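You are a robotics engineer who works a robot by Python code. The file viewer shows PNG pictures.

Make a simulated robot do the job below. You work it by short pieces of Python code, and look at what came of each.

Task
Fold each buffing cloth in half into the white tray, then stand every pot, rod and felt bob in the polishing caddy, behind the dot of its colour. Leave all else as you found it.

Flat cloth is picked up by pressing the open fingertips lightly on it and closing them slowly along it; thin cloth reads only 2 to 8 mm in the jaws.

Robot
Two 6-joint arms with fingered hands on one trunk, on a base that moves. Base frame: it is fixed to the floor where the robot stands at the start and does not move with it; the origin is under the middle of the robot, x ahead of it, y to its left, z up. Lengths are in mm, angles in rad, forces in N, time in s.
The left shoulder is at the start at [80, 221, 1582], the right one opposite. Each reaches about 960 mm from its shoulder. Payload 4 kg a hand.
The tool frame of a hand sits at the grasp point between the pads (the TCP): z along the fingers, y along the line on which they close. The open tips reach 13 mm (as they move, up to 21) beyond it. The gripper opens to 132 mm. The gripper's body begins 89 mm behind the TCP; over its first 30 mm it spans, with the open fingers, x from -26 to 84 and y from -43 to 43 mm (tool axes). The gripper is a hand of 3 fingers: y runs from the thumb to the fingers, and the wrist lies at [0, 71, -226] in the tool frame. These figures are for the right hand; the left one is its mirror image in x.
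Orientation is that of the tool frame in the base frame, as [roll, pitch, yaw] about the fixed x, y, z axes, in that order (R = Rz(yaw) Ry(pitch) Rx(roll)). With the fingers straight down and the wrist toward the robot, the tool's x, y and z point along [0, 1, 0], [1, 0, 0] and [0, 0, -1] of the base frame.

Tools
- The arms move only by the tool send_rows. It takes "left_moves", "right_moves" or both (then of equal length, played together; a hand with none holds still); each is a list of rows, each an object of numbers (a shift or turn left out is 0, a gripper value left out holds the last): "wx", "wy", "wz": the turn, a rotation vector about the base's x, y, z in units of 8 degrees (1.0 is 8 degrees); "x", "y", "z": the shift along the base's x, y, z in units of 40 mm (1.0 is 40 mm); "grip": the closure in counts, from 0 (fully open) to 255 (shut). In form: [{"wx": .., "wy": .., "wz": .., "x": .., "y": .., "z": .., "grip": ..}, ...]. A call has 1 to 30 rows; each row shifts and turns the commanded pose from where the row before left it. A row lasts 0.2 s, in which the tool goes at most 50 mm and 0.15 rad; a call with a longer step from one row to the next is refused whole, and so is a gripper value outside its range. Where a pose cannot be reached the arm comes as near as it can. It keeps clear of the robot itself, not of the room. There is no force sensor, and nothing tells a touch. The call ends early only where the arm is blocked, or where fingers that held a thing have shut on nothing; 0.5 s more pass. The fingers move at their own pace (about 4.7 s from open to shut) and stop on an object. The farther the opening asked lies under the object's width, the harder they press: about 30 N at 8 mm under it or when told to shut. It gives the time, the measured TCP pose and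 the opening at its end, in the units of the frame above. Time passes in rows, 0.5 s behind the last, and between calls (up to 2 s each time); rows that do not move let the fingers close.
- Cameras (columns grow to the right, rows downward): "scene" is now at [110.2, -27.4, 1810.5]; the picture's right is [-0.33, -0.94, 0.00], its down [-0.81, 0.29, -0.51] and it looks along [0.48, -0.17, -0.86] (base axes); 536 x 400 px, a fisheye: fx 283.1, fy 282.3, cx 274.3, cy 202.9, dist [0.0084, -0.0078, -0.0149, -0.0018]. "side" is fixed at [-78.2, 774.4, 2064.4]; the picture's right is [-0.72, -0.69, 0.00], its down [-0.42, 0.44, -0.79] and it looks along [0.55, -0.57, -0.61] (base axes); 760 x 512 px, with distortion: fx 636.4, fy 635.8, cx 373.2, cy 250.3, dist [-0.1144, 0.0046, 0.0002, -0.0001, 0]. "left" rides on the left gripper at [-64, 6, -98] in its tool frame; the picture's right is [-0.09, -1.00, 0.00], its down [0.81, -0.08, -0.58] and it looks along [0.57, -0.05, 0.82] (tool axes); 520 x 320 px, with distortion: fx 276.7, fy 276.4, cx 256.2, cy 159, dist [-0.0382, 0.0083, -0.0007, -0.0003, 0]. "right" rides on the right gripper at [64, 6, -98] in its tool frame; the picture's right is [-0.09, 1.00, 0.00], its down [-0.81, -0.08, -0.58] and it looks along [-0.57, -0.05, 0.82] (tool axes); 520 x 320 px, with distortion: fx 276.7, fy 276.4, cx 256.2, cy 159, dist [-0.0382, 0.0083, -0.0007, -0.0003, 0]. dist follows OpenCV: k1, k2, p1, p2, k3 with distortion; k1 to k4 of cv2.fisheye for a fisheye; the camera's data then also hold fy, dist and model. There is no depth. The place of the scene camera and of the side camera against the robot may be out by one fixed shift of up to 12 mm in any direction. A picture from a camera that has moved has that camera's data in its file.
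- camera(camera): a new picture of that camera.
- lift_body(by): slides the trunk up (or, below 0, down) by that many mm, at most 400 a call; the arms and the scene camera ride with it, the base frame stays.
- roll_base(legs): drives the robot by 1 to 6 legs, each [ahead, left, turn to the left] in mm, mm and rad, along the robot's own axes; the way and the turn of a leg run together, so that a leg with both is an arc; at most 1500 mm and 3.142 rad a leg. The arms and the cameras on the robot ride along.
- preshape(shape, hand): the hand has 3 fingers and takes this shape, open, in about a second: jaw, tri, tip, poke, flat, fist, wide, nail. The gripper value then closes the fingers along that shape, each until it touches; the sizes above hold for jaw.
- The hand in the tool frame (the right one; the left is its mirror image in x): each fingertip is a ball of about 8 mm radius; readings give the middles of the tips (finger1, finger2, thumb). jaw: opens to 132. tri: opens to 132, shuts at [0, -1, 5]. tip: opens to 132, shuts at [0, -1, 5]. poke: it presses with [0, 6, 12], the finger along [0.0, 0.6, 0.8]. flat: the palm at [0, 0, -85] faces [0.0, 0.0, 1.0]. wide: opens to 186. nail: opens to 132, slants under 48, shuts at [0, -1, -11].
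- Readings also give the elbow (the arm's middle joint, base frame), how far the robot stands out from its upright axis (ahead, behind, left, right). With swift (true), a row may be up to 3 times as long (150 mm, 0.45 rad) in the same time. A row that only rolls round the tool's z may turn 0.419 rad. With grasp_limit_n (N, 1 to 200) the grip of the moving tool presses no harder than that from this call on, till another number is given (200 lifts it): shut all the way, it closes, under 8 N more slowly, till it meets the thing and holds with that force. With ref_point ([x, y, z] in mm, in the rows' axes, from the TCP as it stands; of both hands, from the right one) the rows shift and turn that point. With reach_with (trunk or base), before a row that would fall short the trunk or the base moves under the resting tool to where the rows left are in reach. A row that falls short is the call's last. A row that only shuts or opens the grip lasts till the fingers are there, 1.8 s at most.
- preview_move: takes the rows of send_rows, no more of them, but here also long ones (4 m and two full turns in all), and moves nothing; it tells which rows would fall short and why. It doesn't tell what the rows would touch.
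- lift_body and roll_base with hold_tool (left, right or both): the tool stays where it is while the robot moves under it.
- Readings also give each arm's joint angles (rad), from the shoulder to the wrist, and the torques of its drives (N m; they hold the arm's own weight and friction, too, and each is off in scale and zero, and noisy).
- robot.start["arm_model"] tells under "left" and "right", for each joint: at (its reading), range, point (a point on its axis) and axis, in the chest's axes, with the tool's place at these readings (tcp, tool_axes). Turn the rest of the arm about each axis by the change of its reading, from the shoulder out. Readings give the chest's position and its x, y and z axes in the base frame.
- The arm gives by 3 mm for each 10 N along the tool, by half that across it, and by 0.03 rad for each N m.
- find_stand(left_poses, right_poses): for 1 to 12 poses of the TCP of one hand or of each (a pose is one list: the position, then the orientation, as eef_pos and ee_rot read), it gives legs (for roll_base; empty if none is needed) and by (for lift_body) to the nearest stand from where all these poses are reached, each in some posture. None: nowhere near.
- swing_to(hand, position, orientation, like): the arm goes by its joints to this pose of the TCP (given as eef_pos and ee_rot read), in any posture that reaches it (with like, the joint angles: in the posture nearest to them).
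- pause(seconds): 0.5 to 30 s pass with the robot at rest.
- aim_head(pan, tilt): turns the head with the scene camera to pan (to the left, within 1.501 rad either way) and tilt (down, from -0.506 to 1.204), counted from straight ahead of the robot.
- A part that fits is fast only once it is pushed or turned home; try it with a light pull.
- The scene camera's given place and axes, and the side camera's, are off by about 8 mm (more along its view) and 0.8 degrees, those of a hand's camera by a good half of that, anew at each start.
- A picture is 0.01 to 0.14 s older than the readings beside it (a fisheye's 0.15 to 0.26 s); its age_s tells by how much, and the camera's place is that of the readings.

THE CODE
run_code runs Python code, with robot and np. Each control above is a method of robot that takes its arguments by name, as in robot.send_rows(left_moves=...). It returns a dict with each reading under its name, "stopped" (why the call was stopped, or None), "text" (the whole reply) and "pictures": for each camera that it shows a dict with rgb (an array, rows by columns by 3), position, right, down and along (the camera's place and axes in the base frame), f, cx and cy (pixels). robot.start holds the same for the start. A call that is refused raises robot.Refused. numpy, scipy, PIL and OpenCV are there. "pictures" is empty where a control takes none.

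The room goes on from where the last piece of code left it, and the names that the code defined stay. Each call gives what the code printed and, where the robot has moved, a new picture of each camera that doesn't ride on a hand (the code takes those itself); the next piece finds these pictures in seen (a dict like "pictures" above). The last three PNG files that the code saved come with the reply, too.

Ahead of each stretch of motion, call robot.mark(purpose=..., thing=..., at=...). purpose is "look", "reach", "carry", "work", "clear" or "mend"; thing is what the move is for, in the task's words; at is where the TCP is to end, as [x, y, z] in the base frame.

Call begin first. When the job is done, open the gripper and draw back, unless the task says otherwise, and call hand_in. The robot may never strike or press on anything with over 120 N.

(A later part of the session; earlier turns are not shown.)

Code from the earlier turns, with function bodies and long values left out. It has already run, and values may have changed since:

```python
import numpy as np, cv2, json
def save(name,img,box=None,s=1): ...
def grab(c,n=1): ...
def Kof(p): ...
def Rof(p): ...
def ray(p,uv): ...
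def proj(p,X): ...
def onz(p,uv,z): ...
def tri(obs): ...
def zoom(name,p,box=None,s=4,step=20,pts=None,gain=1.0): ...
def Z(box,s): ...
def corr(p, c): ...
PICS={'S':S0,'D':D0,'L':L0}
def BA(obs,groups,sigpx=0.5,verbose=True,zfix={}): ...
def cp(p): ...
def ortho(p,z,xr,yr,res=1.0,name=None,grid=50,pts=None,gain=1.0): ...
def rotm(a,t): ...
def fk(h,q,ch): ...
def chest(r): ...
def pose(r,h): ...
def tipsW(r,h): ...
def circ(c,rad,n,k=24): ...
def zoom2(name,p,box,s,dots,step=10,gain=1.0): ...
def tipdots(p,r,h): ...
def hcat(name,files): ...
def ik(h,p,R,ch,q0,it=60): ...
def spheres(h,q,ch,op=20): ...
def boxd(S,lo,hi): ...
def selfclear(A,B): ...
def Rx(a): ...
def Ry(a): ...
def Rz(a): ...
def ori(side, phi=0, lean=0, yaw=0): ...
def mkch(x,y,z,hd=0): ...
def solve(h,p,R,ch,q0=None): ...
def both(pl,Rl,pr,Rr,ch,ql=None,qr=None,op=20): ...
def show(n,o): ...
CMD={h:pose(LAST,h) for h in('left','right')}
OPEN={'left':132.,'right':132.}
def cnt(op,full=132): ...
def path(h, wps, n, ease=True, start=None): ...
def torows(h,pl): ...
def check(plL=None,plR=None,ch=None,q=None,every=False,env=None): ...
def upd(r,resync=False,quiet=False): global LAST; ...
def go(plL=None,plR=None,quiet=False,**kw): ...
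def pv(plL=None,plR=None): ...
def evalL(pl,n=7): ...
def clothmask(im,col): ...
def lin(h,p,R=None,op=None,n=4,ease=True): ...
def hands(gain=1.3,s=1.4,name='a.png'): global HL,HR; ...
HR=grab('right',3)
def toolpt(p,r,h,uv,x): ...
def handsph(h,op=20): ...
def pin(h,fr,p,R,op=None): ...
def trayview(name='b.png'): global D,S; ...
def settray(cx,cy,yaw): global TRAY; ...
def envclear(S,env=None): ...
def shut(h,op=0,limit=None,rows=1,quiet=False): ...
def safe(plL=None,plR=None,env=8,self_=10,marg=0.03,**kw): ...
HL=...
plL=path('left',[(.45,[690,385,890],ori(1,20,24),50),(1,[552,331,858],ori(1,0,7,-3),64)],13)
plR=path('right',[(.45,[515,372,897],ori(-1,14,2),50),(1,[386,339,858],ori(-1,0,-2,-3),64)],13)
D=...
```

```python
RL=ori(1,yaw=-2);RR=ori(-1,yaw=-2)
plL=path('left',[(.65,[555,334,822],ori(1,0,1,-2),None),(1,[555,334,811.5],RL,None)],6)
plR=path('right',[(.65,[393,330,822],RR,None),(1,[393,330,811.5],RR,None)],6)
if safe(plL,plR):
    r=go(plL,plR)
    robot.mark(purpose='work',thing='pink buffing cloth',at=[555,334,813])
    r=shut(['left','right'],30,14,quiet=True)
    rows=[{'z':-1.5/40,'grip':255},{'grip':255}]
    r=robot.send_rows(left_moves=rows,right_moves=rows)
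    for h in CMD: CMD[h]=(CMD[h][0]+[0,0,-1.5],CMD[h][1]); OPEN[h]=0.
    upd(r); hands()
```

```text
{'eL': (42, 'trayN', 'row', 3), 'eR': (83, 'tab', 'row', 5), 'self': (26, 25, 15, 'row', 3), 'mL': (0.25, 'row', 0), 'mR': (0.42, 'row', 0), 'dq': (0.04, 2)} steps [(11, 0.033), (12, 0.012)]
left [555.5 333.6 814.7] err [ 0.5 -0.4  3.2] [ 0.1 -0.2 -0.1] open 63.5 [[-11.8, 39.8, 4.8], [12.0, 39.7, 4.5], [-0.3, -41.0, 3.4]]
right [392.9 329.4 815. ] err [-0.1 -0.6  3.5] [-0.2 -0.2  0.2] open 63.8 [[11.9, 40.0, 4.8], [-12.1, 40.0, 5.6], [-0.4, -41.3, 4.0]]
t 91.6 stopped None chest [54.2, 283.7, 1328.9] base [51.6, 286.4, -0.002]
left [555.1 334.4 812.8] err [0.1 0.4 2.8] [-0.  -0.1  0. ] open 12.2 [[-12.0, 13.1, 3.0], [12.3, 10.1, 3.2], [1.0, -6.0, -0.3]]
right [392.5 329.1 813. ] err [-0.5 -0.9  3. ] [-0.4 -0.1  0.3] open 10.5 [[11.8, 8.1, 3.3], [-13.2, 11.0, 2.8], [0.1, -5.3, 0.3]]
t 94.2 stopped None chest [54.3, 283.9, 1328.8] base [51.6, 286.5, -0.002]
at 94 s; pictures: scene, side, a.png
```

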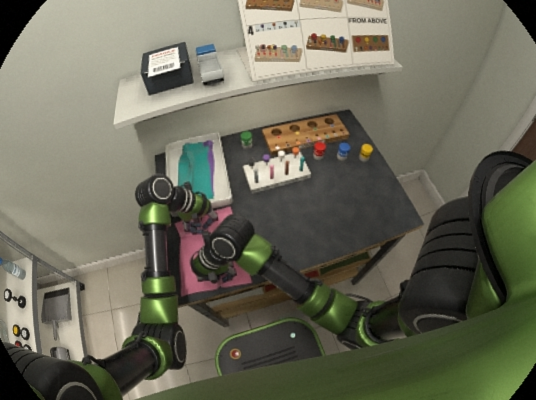

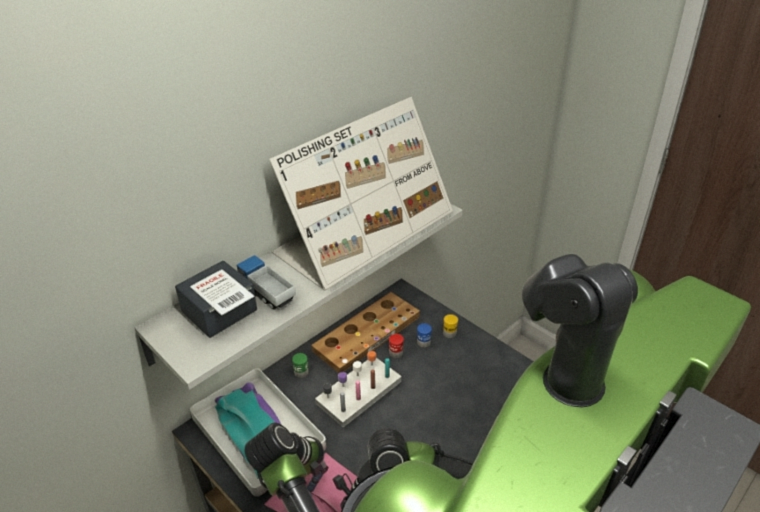

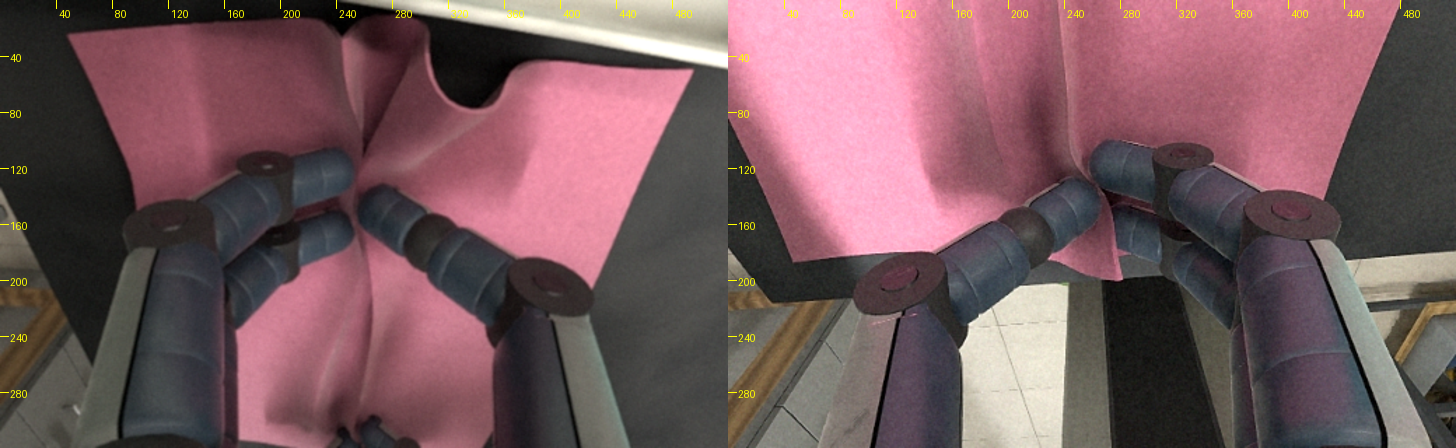

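```python
print(onz(cp(HL),[(49,25),(495,50),(95,140),(446,150)],798).round(), onz(cp(HR),[(46,187),(20,130),(432,125)],798).round())
PO={'left':np.array([0,3,1.]),'right':np.array([0,2,2.])}
robot.mark(purpose='work',thing='pink buffing cloth',at=[565,280,945])
plL=path('left',[pin('left',.2,[555,337,826],ori(1,0,1,-2)),pin('left',.65,[554,325,905],ori(1,6,12,-1)),pin('left',1,[565,275,943],ori(1,12,24))],13)
plR=path('right',[pin('right',.2,[393,328,826],RR),pin('right',.65,[392,316,905],ori(-1,6,0,-1)),pin('right',1,[403,270,945],ori(-1,13,2))],13)
if safe(plL,plR): r=go(plL,plR); hands()
```

```text
[[600. 420. 798.]
 [601. 239. 798.]
 [548. 416. 798.]
 [552. 238. 798.]] [[371. 449. 798.]
 [407. 441. 798.]
 [384. 242. 798.]]
{'eL': (41, 'trayN', 'row', 0), 'eR': (85, 'tab', 'row', 0), 'self': (25, 25, 15, 'row', 2), 'mL': (0.27, 'row', 5), 'mR': (0.1, 'row', 12), 'dq': (0.05, 6)} steps [(19, 0.06), (19, 0.032)]
left [565.6 272.9 945.1] err [ 0.8  0.2 -0. ] [-0.1  0.1  0.1] open 7.0 [[-12.2, 10.2, 3.8], [11.8, 9.6, 3.8], [1.1, -6.3, 0.3]]
right [402.1 271.1 947.2] err [-0.5 -1.   0.3] [-0.6 -0.1  0. ] open 5.0 [[11.9, 7.5, 4.2], [-12.1, 9.3, 3.9], [0.2, -3.4, 1.3]]
t 98.2 stopped None chest [55.1, 283.9, 1328.7] base [51.6, 286.4, -0.002]
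at 98 s; pictures: scene, side, a.png
```

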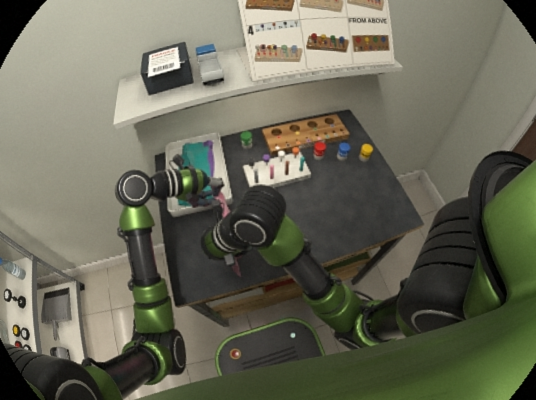

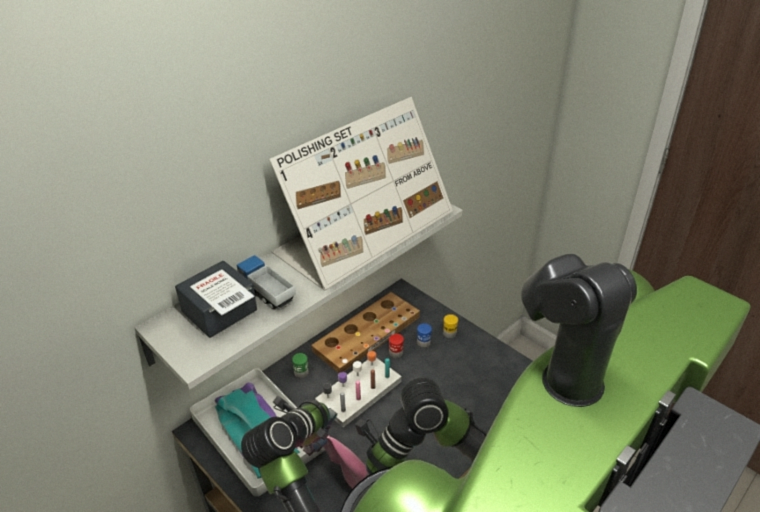

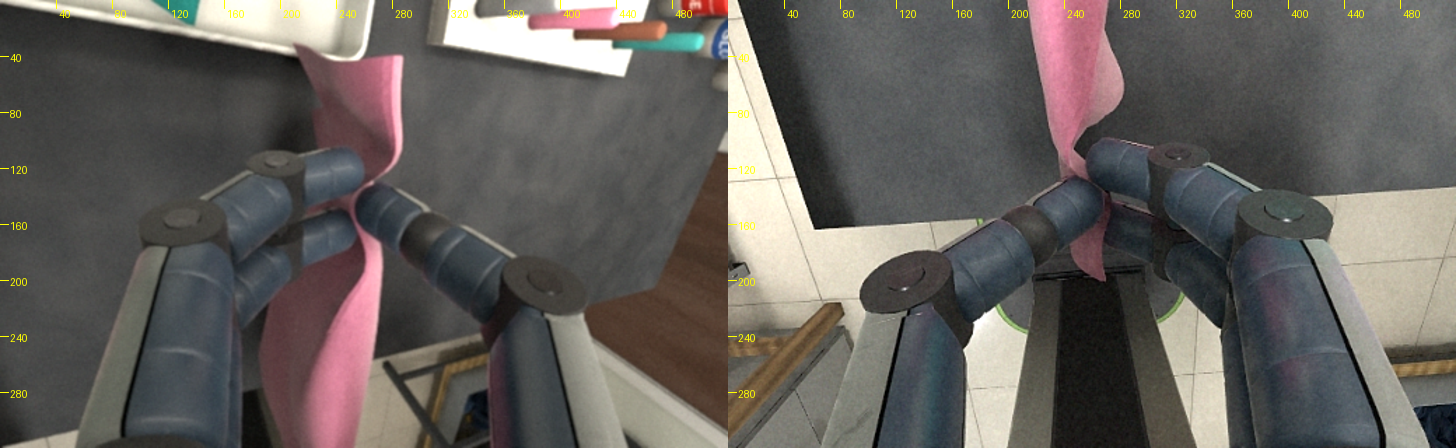

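```python
S=grab('scene',6);D=grab('side',6)
zoom('h1.png',S,(190,160,270,290),7,10,gain=1.4);zoom('h2.png',D,(290,400,400,512),7,10,gain=1.6);hcat('a.png',['h1.png','h2.png'])
```

```text
scene noise 1.6580161568702059
side noise 2.335663011844098
at 99 s; pictures: a.png
```

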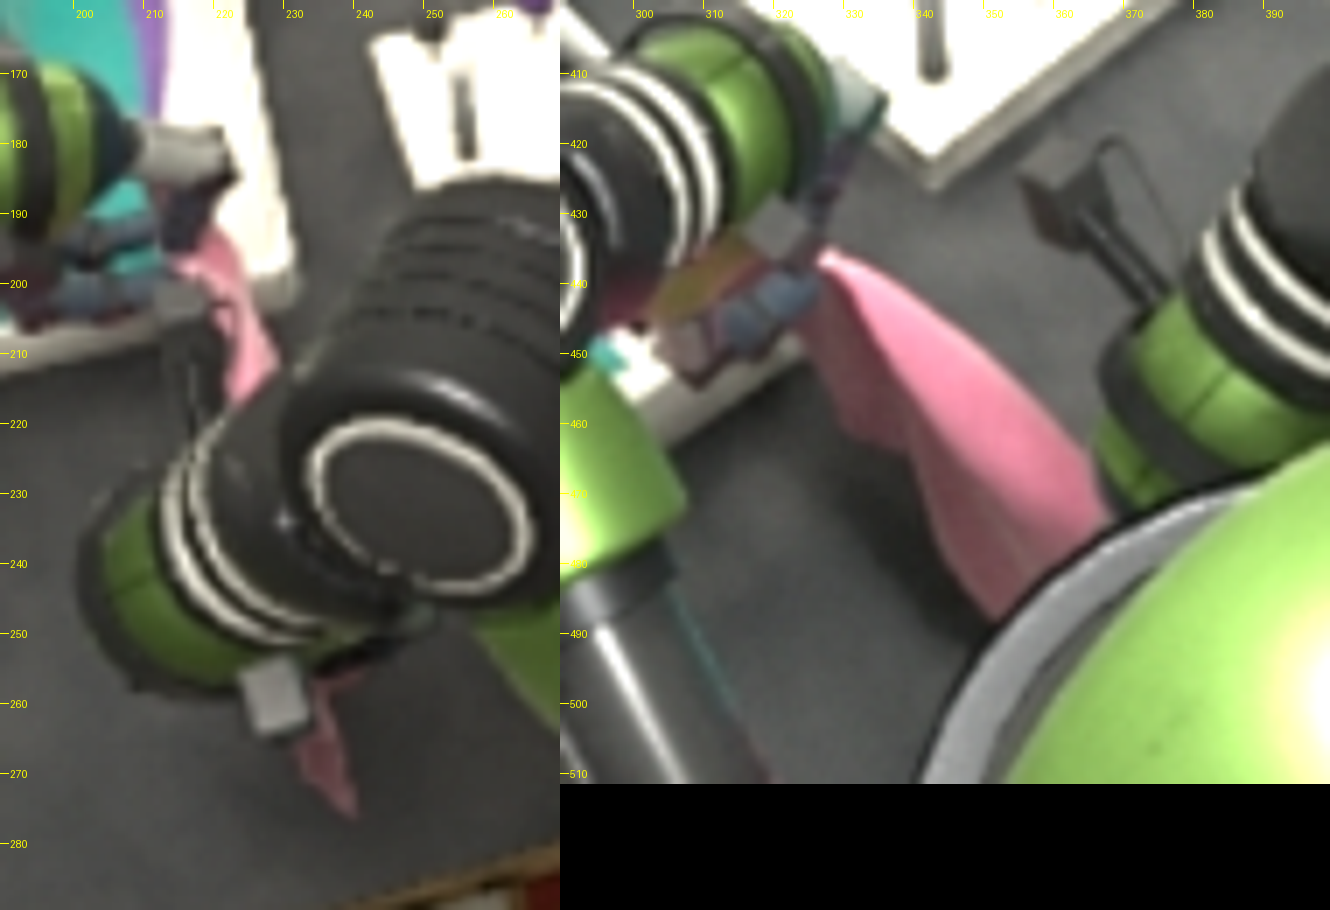

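```python
robot.mark(purpose='carry',thing='pink buffing cloth',at=[828,203,908])
plL=path('left',[pin('left',.42,[675,243,930],ori(1,19,44)),pin('left',.75,[772,224,918],ori(1,20,47)),pin('left',1,[828,205,903],ori(1,20,47))],13)
plR=path('right',[pin('right',.42,[514,240,945],ori(-1,16,12)),pin('right',.75,[611,222,940],ori(-1,17,19)),pin('right',1,[667,205,925],ori(-1,16,22))],13)
if safe(plL,plR,env=12): r=go(plL,plR); hands(); trayview()
```

```text
{'eL': (31, 'wall', 'row', 12), 'eR': (40, 'rack', 'row', 12), 'self': (44, 15, 18, 'row', 0), 'mL': (0.52, 'row', 0), 'mR': (0.12, 'row', 0), 'dq': (0.15, 8)} steps [(30, 0.08), (29, 0.039)]
left [829.5 203.9 905.1] err [ 1.8  0.3 -0.7] [-0.1  0.1 -0.2] open 6.8 [[-12.2, 8.8, 2.8], [12.1, 8.9, 3.7], [1.1, -6.3, 0.3]]
right [666.6 206.7 926.2] err [ 0.2 -0.9  0.2] [-0.2  0.1  0.2] open 5.0 [[11.9, 7.5, 4.2], [-12.1, 9.3, 3.9], [0.2, -3.4, 1.3]]
t 102.2 stopped None chest [57.6, 283.9, 1328.6] base [51.6, 286.4, -0.002]
scene noise 1.6566924081742014
side noise 2.3383518535308663
at 102 s; pictures: scene, side, a.png, b.png
```

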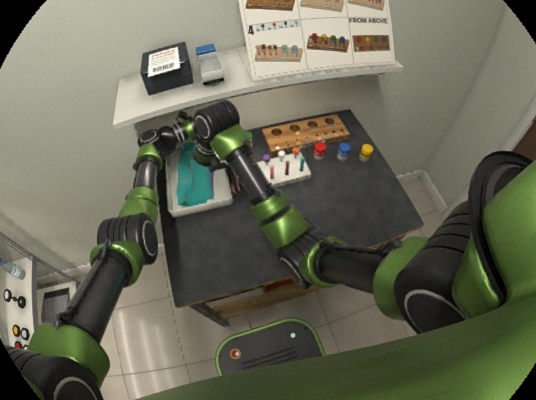

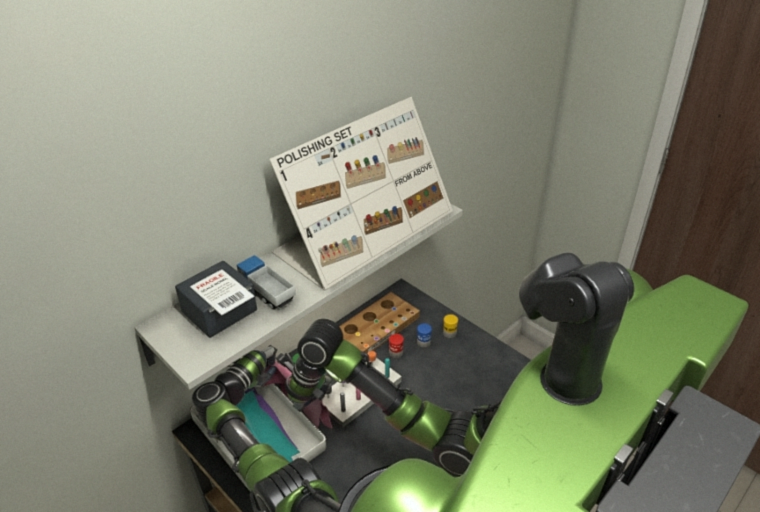

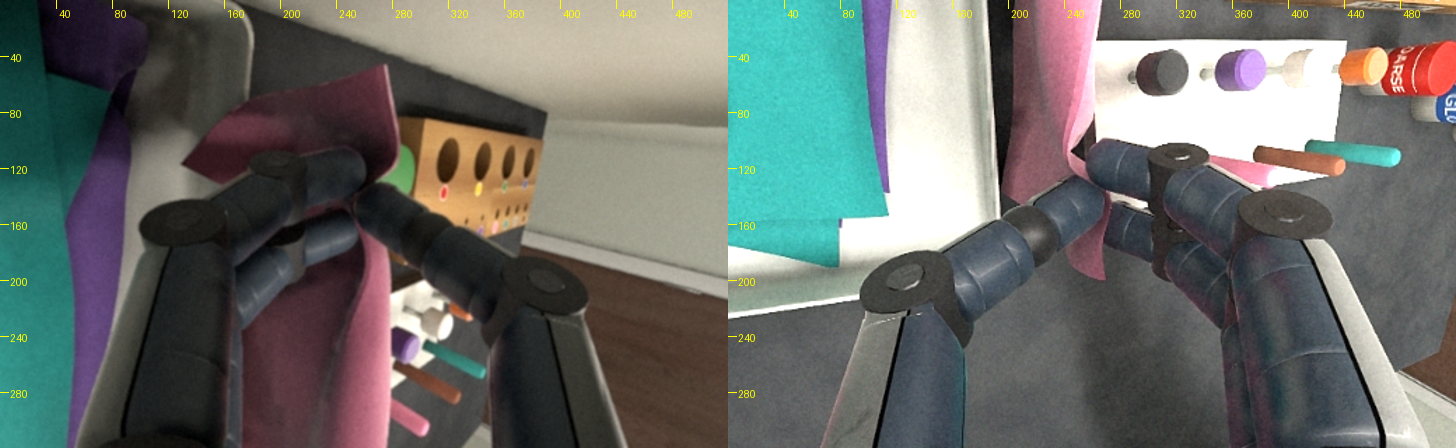

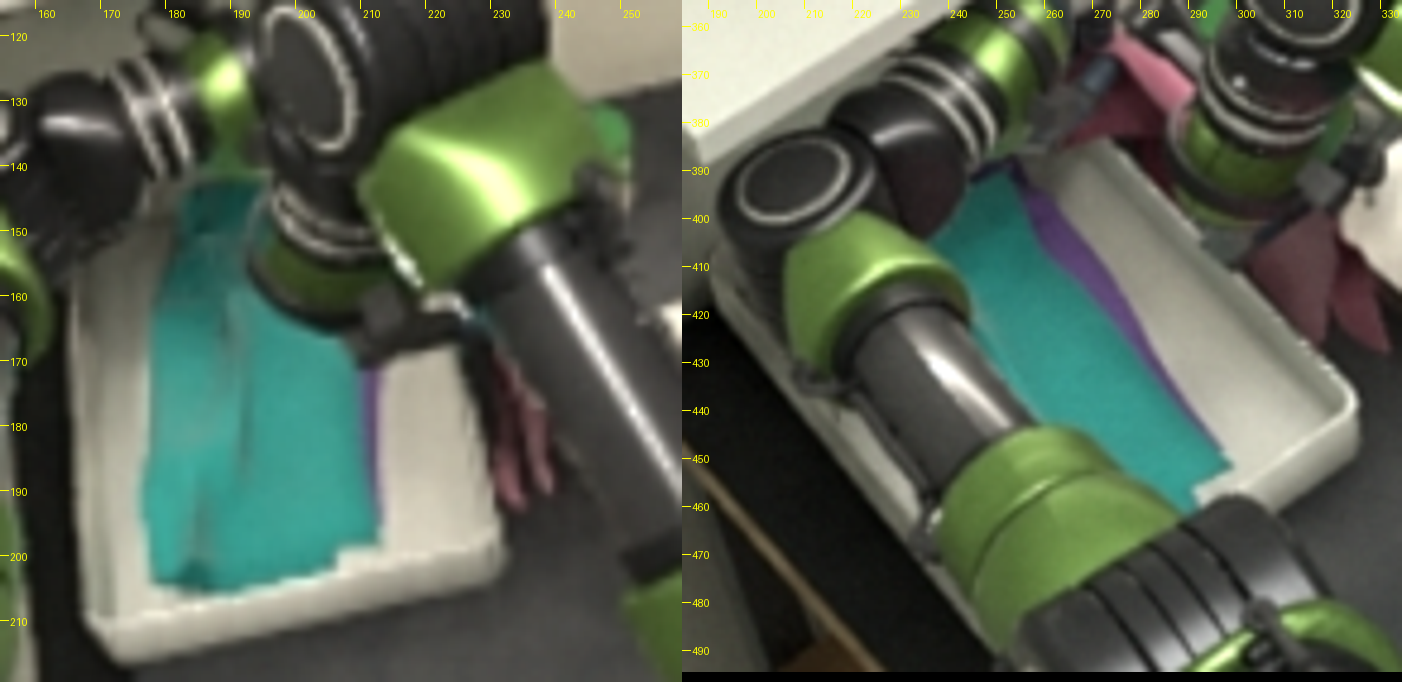

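```python
plL=path('left',[pin('left',.55,[826,184,921],ori(1,21,50)),pin('left',1,[826,180,903],ori(1,21,50))],8)
plR=path('right',[pin('right',1,[667,202,923],ori(-1,16,22))],8)
if safe(plL,plR,env=10): r=go(plL,plR); hands(1.5)
```

```text
{'eL': (32, 'wall', 'row', 0), 'eR': (37, 'rack', 'row', 5), 'self': (27, 16, 18, 'row', 3), 'mL': (0.52, 'row', 7), 'mR': (0.2, 'row', 0), 'dq': (0.04, 7)} steps [(8, 0.015), (1, 0.0)]
left [827.  178.5 905.4] err [ 1.4 -0.3 -0.5] [-0.3 -0.  -0.2] open 6.8 [[-12.2, 8.8, 2.8], [12.1, 8.9, 3.7], [1.1, -6.3, 0.3]]
right [666.2 203.4 924.5] err [-0.2 -1.2  0.5] [-0.2  0.   0.3] open 5.0 [[11.9, 7.5, 4.2], [-12.1, 9.3, 3.9], [0.2, -3.4, 1.3]]
t 104.4 stopped None chest [57.5, 283.8, 1328.6] base [51.6, 286.4, -0.002]
at 104 s; pictures: scene, side, a.png
```

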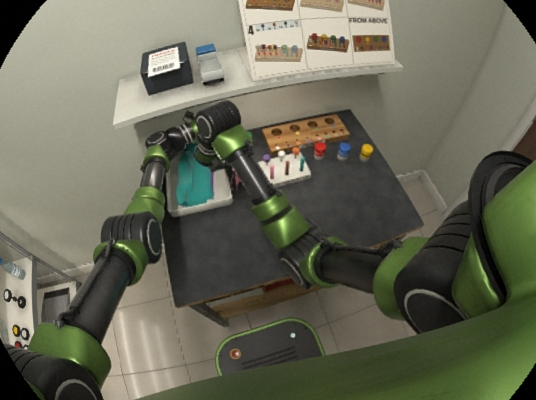

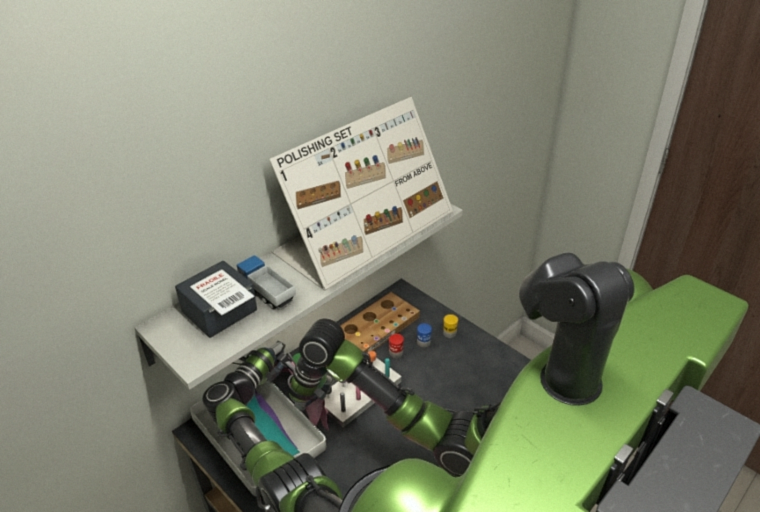

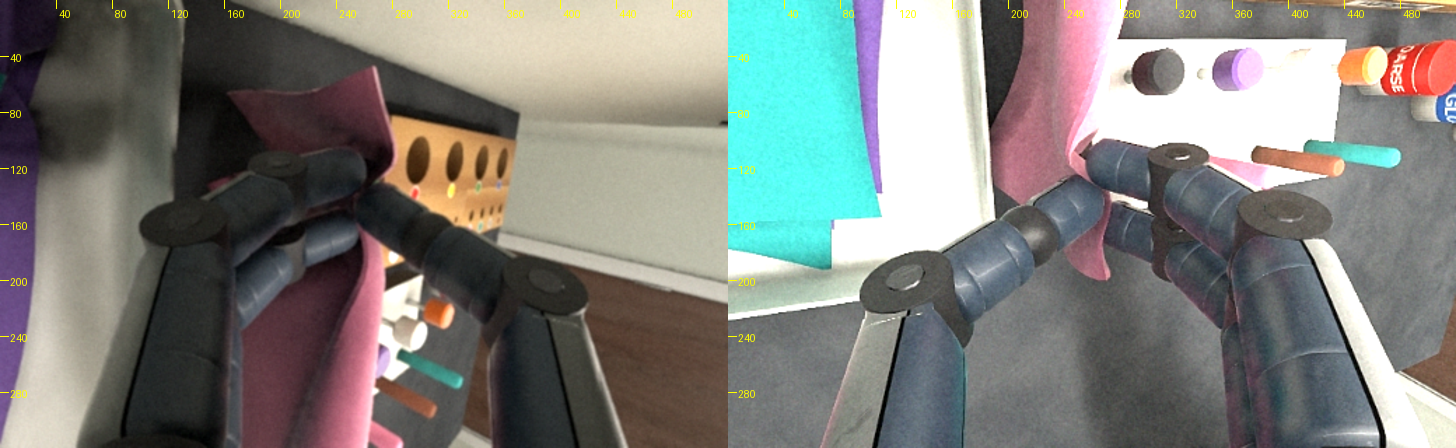

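```python
robot.mark(purpose='work',thing='pink buffing cloth',at=[829,343,853])
plL=path('left',[pin('left',.15,[827,200,895],ori(1,21,48)),pin('left',.58,[828,280,882],ori(1,19,42)),pin('left',1,[829,347,850],ori(1,18,34))],18)
plR=path('right',[pin('right',.15,[667,215,916],ori(-1,16,21)),pin('right',.58,[668,298,896],ori(-1,17,18)),pin('right',1,[670,372,854],ori(-1,17,11))],18)
if safe(plL,plR,env=6): r=go(plL,plR); hands(1.5); trayview()
```

```text
{'eL': (11, 'trayL', 'row', 17), 'eR': (23, 'trayL', 'row', 17), 'self': (25, 16, 18, 'row', 16), 'mL': (0.5, 'row', 17), 'mR': (0.2, 'row', 0), 'dq': (0.03, 14)} steps [(14, 0.022), (15, 0.019)]
left [829.5 345.7 852. ] err [ 0.8  0.7 -0.5] [-0.3 -0.1 -0. ] open 7.0 [[-12.2, 8.8, 2.8], [12.1, 8.9, 3.7], [1.1, -6.3, 0.3]]
right [668.9 373.7 855.4] err [-0.5 -0.6 -0.1] [-0.2 -0.2  0.3] open 5.0 [[11.9, 7.5, 4.2], [-12.1, 9.3, 3.9], [0.2, -3.4, 1.3]]
t 108.8 stopped None chest [57.5, 284.8, 1328.6] base [51.6, 286.4, -0.002]
scene noise 1.6595608029393005
side noise 2.3415915193029315
at 109 s; pictures: scene, side, a.png, b.png
```

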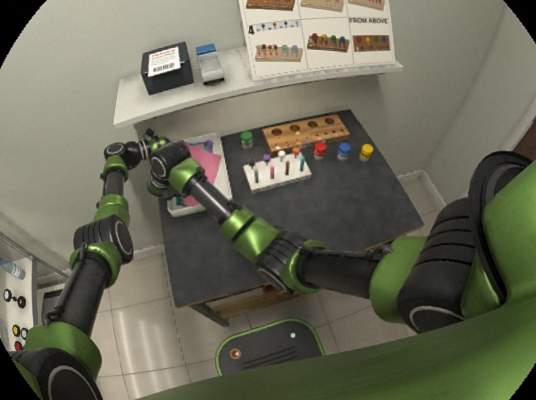

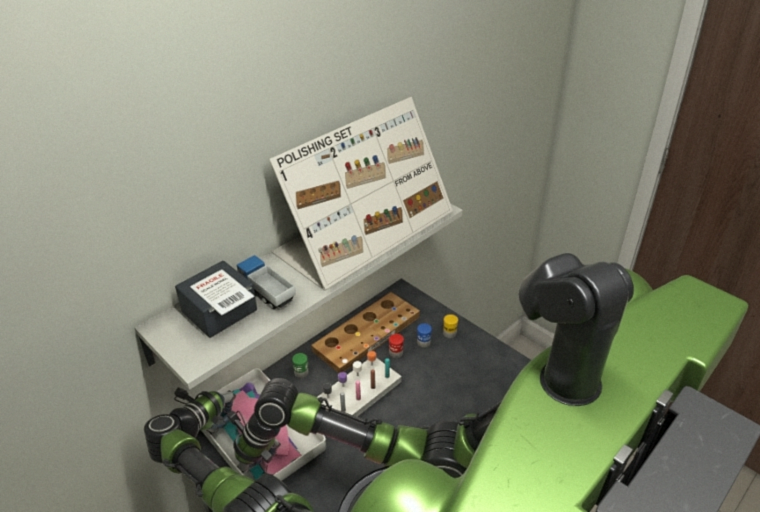

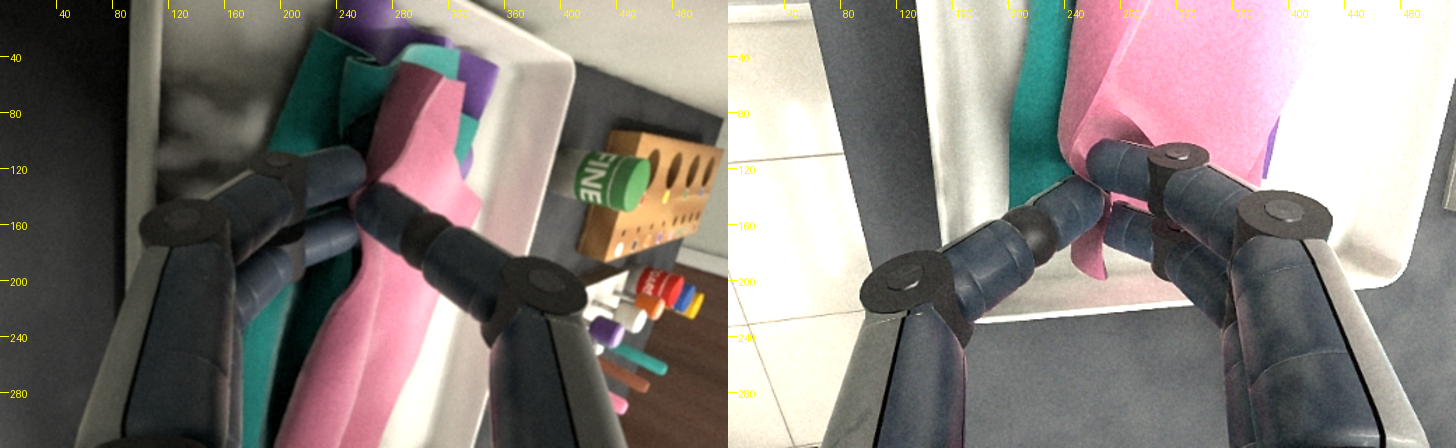

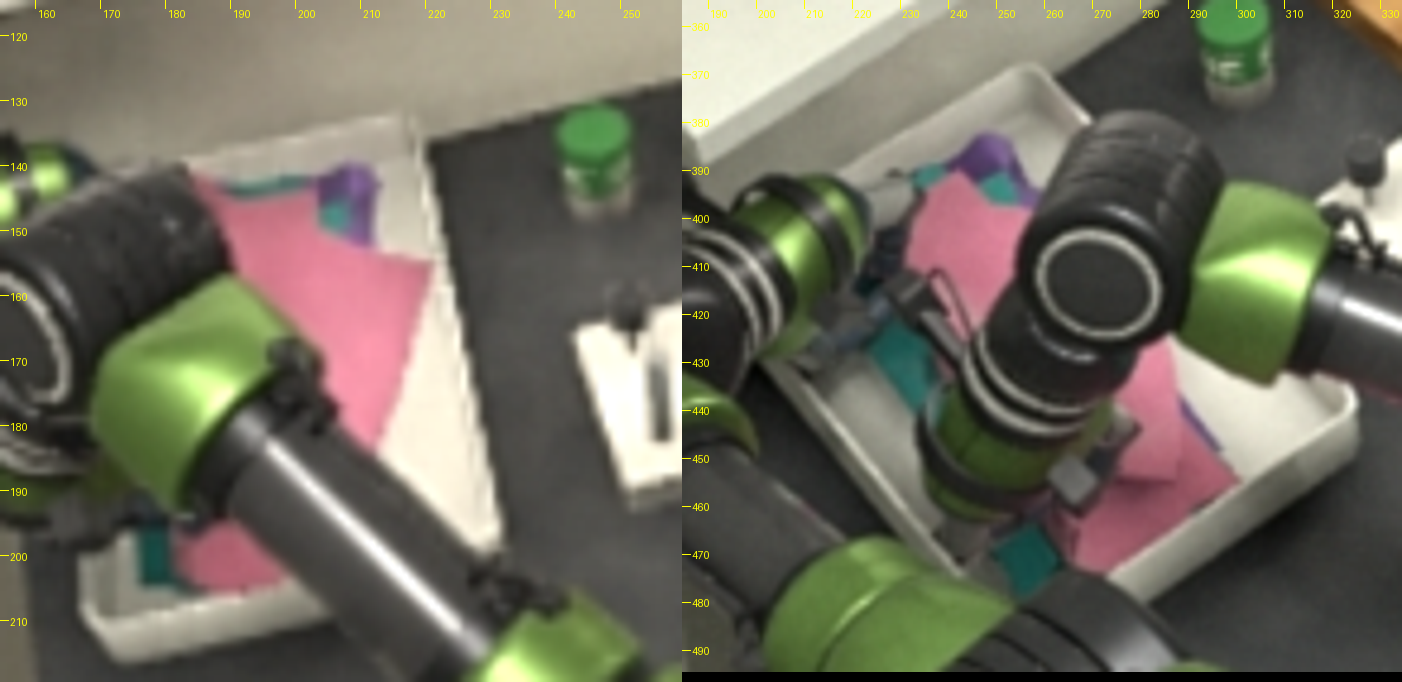

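```python
HL=grab('left',4);HR=grab('right',4)
zoom('a.png',HL,(160,0,420,320),4,20,gain=1.5)
zoom('b.png',HR,(180,0,460,230),4,20,gain=.9)
ortho(D,825,(590,940),(170,480),0.5,'h1.png',gain=1.3);ortho(S,825,(590,940),(170,480),0.5,'h2.png');hcat('c.png',['h1.png','h2.png'])
print(tri([(cp(S),np.array((221,155))),(cp(HL),np.array((343,150)))]),tri([(cp(S),np.array((203.3,143.5))),(cp(D),np.array((243,390.5)))]))
```

```text
left noise 2.06249682414599
right noise 4.347284537057998
(array([807.4, 219.4, 806.7]), [array([-0. ,  0.1]), array([ 0.5, -0.3])]) (array([875.3, 269. , 814.6]), [array([-0. ,  0.5]), array([-0.2, -0.8])])
at 109 s; pictures: a.png, b.png, c.png
```

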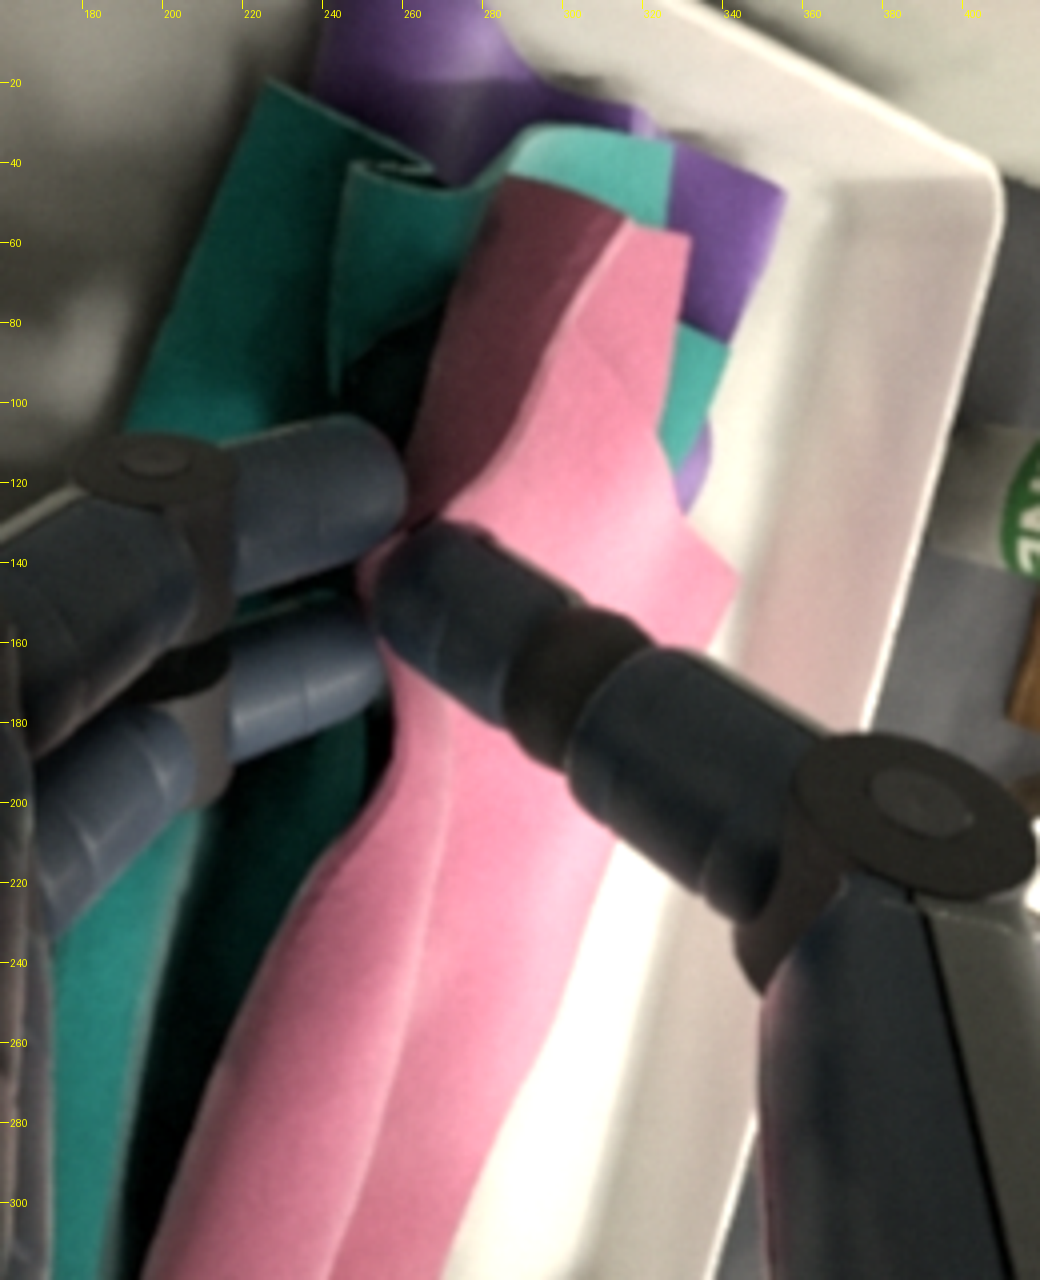

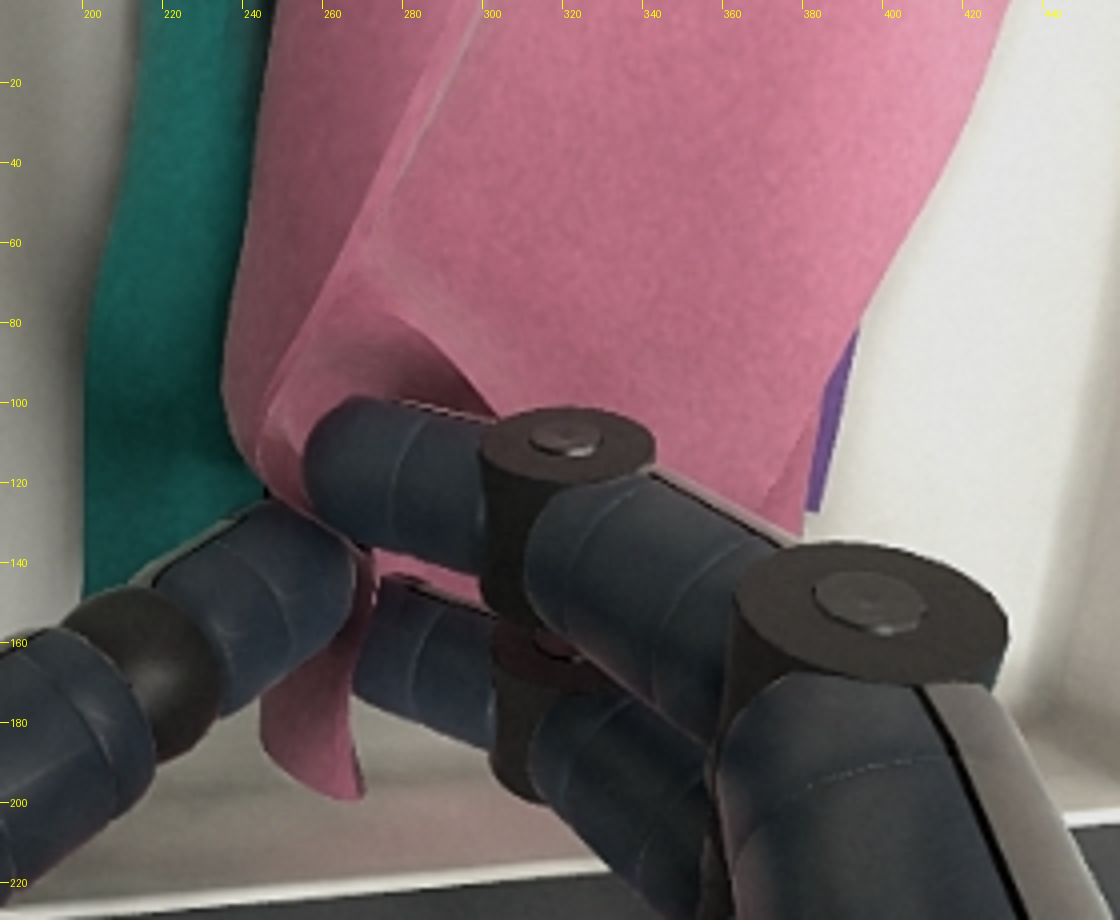

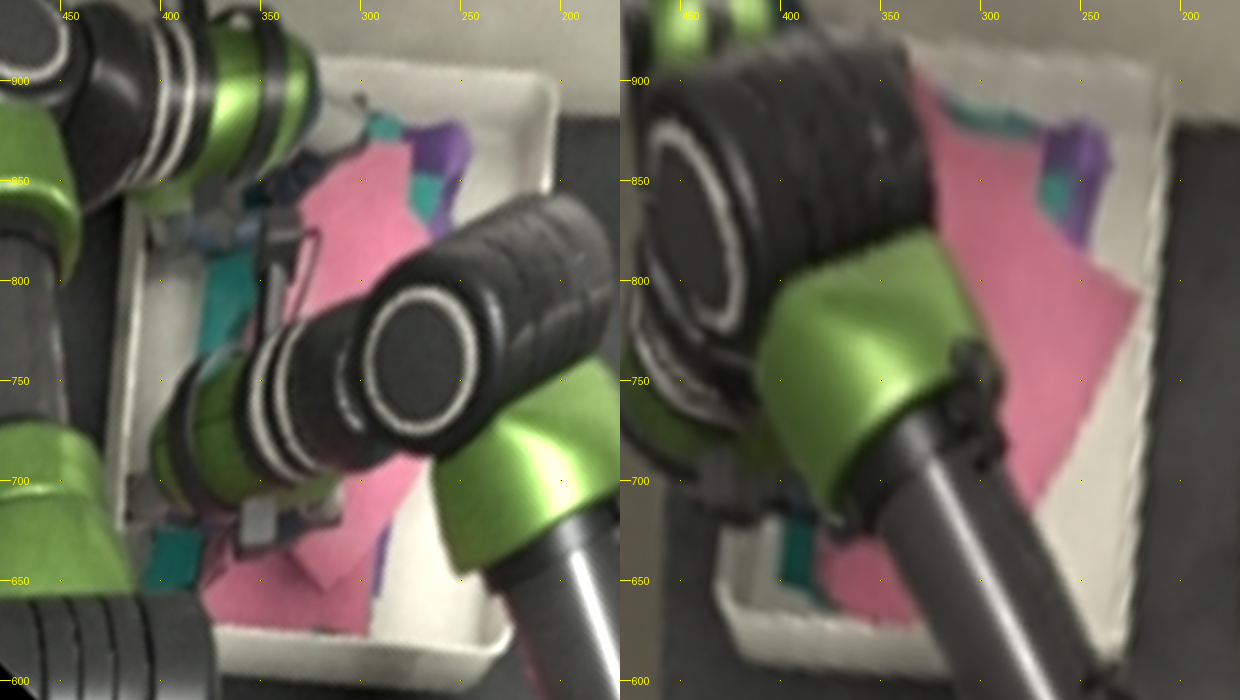

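```python
Sx=cp(S);Dx=cp(D)
a=tri([(cp(HL),np.array((327.5,35.5))),(Dx,np.array((240,388.3)))]); b=tri([(cp(HL),np.array((342,86))),(Dx,np.array((252,389.5)))]); print(a,b,np.linalg.norm(a[0]-b[0]))
a=tri([(Sx,np.array((213,198.3))),(Dx,np.array((299,451.5)))]); b=tri([(Sx,np.array((206.5,202))),(Dx,np.array((292.5,461)))]); print(a,b,np.linalg.norm(a[0]-b[0]))
```

```text
(array([889.8, 267.8, 810.6]), [array([-3.3,  2.2]), array([-0.1, -1. ])]) (array([859.1, 252.2, 817.4]), [array([-2.3,  1.2]), array([-0. , -0.7])]) 35.10113958264027
(array([645.1, 284.9, 803.5]), [array([0. , 0.3]), array([-0.2, -0.4])]) (array([642.7, 308.6, 795.1]), [array([0.1, 0.7]), array([-0.5, -0.9])]) 25.258859831750158
at 109 s; pictures: none, as the robot has not moved
```

```python
robot.mark(purpose='mend',thing='pink buffing cloth',at=[555,260,945])
plL=path('left',[pin('left',.3,[826,300,915],ori(1,20,48)),pin('left',.45,[795,285,932],ori(1,20,50)),pin('left',.72,[680,280,945],ori(1,19,42)),pin('left',1,[555,270,945],ori(1,8,16))],19)
plR=path('right',[pin('right',.3,[666,315,935],ori(-1,17,18)),pin('right',.45,[636,292,958],ori(-1,17,18)),pin('right',.72,[520,282,958],ori(-1,17,10)),pin('right',1,[394,270,950],ori(-1,13,0))],19)
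if safe(plL,plR,env=8): r=go(plL,plR); hands(1.3)
```

```text
{'eL': (19, 'trayL', 'row', 0), 'eR': (31, 'trayN', 'row', 0), 'self': (26, 16, 18, 'row', 0), 'mL': (0.37, 'row', 18), 'mR': (0.05, 'row', 18), 'dq': (0.16, 10)} steps [(31, 0.103), (31, 0.039)]
left [555.2 266.8 947.4] err [ 0.3 -0.6  0.6] [ 0.   0.  -0.2] open 7.0 [[-12.2, 8.8, 2.8], [12.1, 8.9, 3.7], [1.1, -6.3, 0.3]]
right [393.  270.5 952.3] err [-0.6 -1.5  0.4] [-0.4  0.1  0.2] open 5.0 [[11.9, 7.5, 4.2], [-12.1, 9.3, 3.9], [0.2, -3.4, 1.3]]
t 113.6 stopped None chest [55.0, 283.7, 1328.7] base [51.6, 286.4, -0.002]
at 114 s; pictures: scene, side, a.png
```

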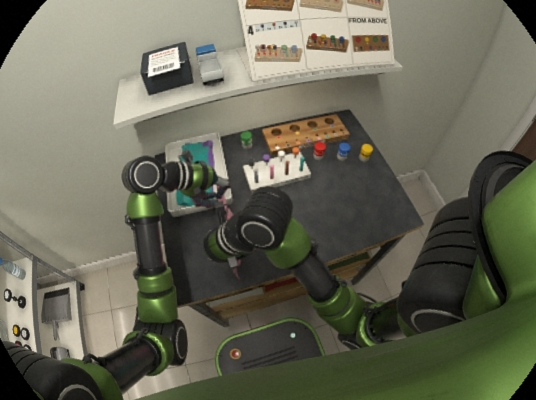

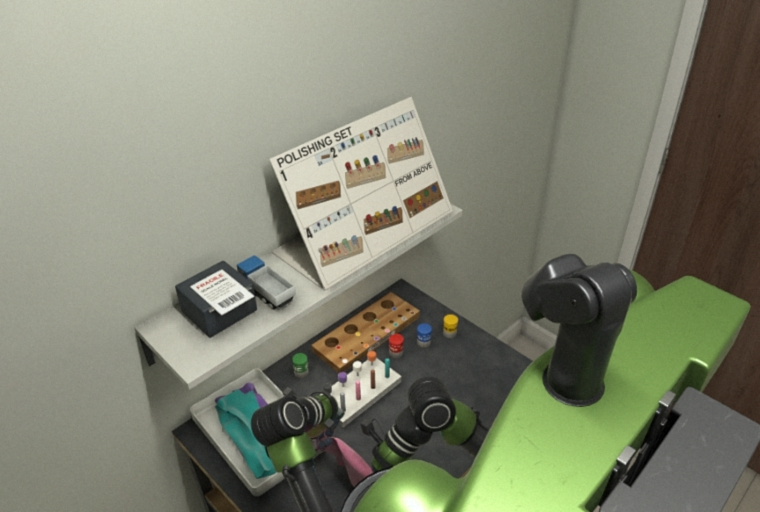

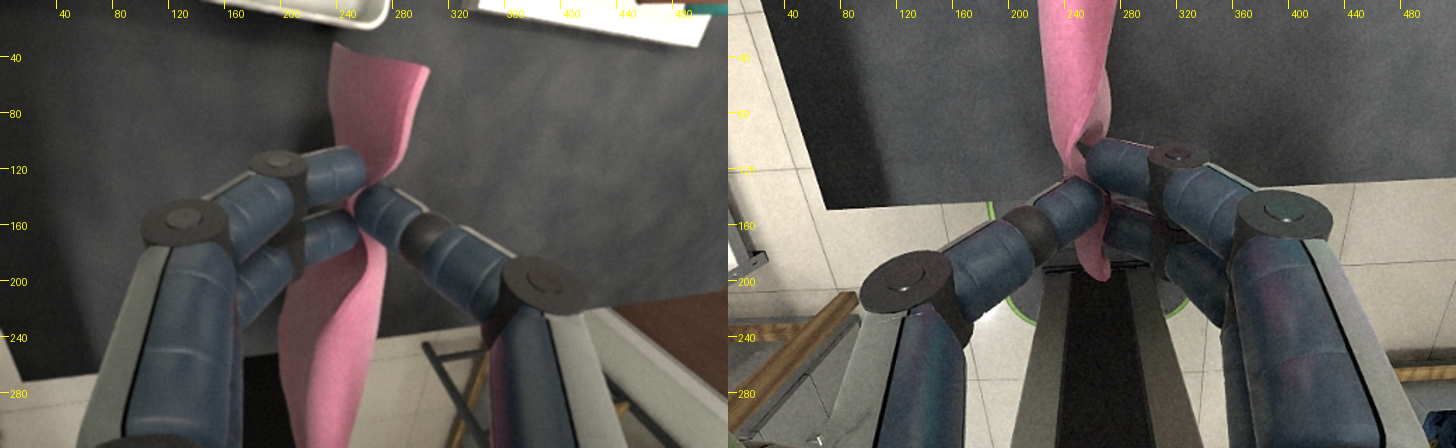

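```python
plL=path('left',[pin('left',.25,[553,330,892],ori(1,2,3)),pin('left',.7,[552,225,862],ori(1,0,-8)),pin('left',1,[552,150,826],ori(1,0,-12))],20)
plR=path('right',[pin('right',.25,[393,330,898],ori(-1,4,-8)),pin('right',.7,[392,225,866],ori(-1,4,-18)),pin('right',1,[392,150,826],ori(-1,2,-20))],20)
if safe(plL,plR,env=8): r=go(plL,plR); hands(1.3)
```

```text
{'eL': (29, 'rack', 'row', 19), 'eR': (94, 'tab', 'row', 19), 'self': (30, 25, 15, 'row', 5), 'mL': (0.21, 'row', 5), 'mR': (0.09, 'row', 0), 'dq': (0.09, 10)} steps [(20, 0.051), (20, 0.043)]
left [552.8 146.7 825.9] err [ 0.8 -0.2 -0.5] [-0.2  0.  -0.2] open 6.8 [[-12.2, 8.8, 2.8], [12.1, 8.9, 3.7], [1.1, -6.3, 0.3]]
right [391.9 150.6 828.9] err [-0.  -0.6  0.3] [-0.4 -0.2  0.3] open 5.0 [[11.9, 7.5, 4.2], [-12.1, 9.3, 3.9], [0.2, -3.4, 1.3]]
t 119.7 stopped None chest [55.2, 282.7, 1328.7] base [51.6, 286.4, -0.002]
at 120 s; pictures: scene, side, a.png
```

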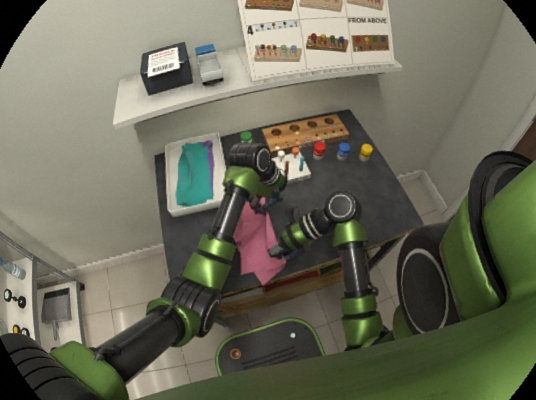

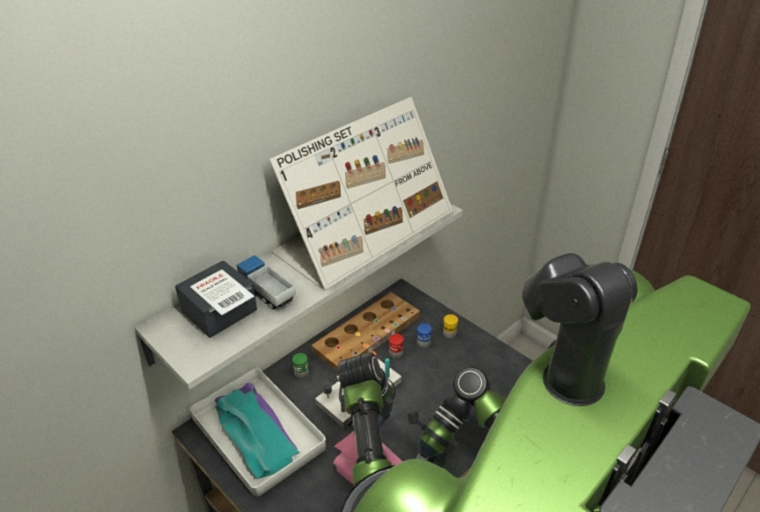

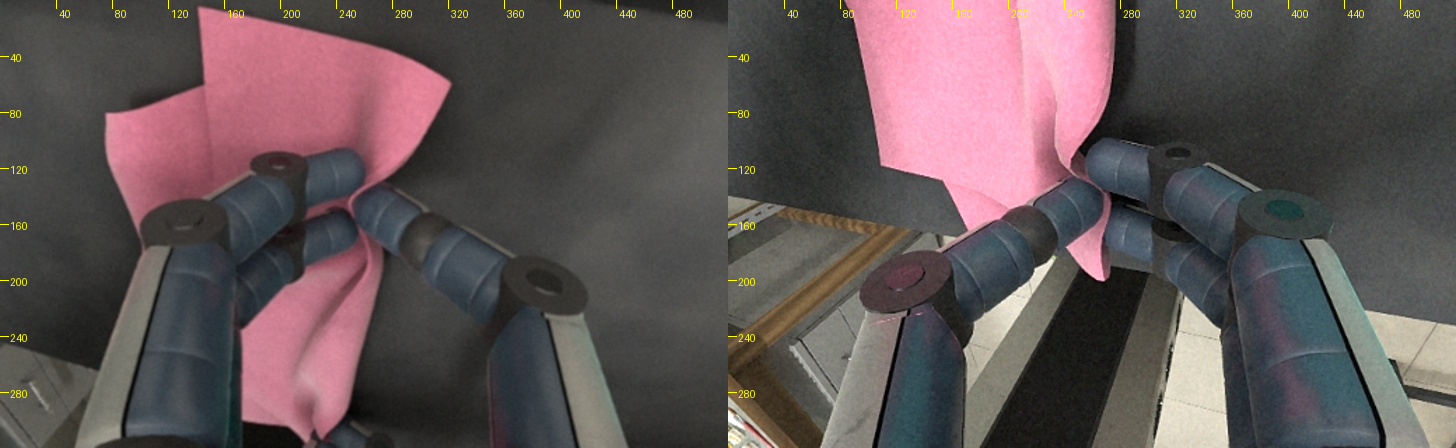

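```python
pl0,pr0=CMD['left'][0].copy(),CMD['right'][0].copy()
OPEN['left']=7.;OPEN['right']=5.
plL=path('left',[(.35,pl0+[0,-4,1],None,36),(.65,pl0+[0,-12,35],ori(1,4,-6),50),(1,[560,190,890],ori(1,10,0),62)],12,ease=False)
plR=path('right',[(.35,pr0+[0,-4,1],None,36),(.65,pr0+[0,-14,35],ori(-1,8,-14),50),(1,[395,195,890],ori(-1,14,-8),62)],12,ease=False)
def tableview(z=798,xr=(300,650),yr=(60,380),res=0.55):
    global HL,HR,S,D
    HL=grab('left',3);HR=grab('right',3);S=grab('scene',3)
    ortho(HL,z,xr,yr,res,'h1.png',gain=1.3);ortho(HR,z,xr,yr,res,'h2.png');hcat('a.png',['h1.png','h2.png']); ortho(S,z,xr,yr,res,'b.png',gain=1.2)
if safe(plL,plR,env=8): r=go(plL,plR); tableview()
```

```text
{'eL': (29, 'rack', 'row', 0), 'eR': (94, 'tab', 'row', 0), 'self': (32, 15, 18, 'row', 0), 'mL': (0.47, 'row', 11), 'mR': (0.11, 'row', 11), 'dq': (0.13, 11)} steps [(21, 0.035), (22, 0.041)]
left [561.2 190.1 889.1] err [ 1.2  0.1 -0.9] [ 0.2  0.1 -0.3] open 61.5 [[-11.9, 39.0, 5.5], [11.9, 38.8, 5.3], [-0.4, -40.5, 4.6]]
right [394.7 194.5 891.1] err [-0.3 -0.5  1.1] [-0.1 -0.1  0.1] open 61.5 [[12.5, 39.5, 5.1], [-11.4, 38.2, 4.5], [-1.0, -39.9, 3.9]]
t 123.4 stopped None chest [54.9, 282.9, 1328.7] base [51.6, 286.4, -0.002]
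left noise 2.709079820000352
right noise 4.287173313492107
scene noise 1.6605648972043465
at 123 s; pictures: scene, side, a.png, b.png
```

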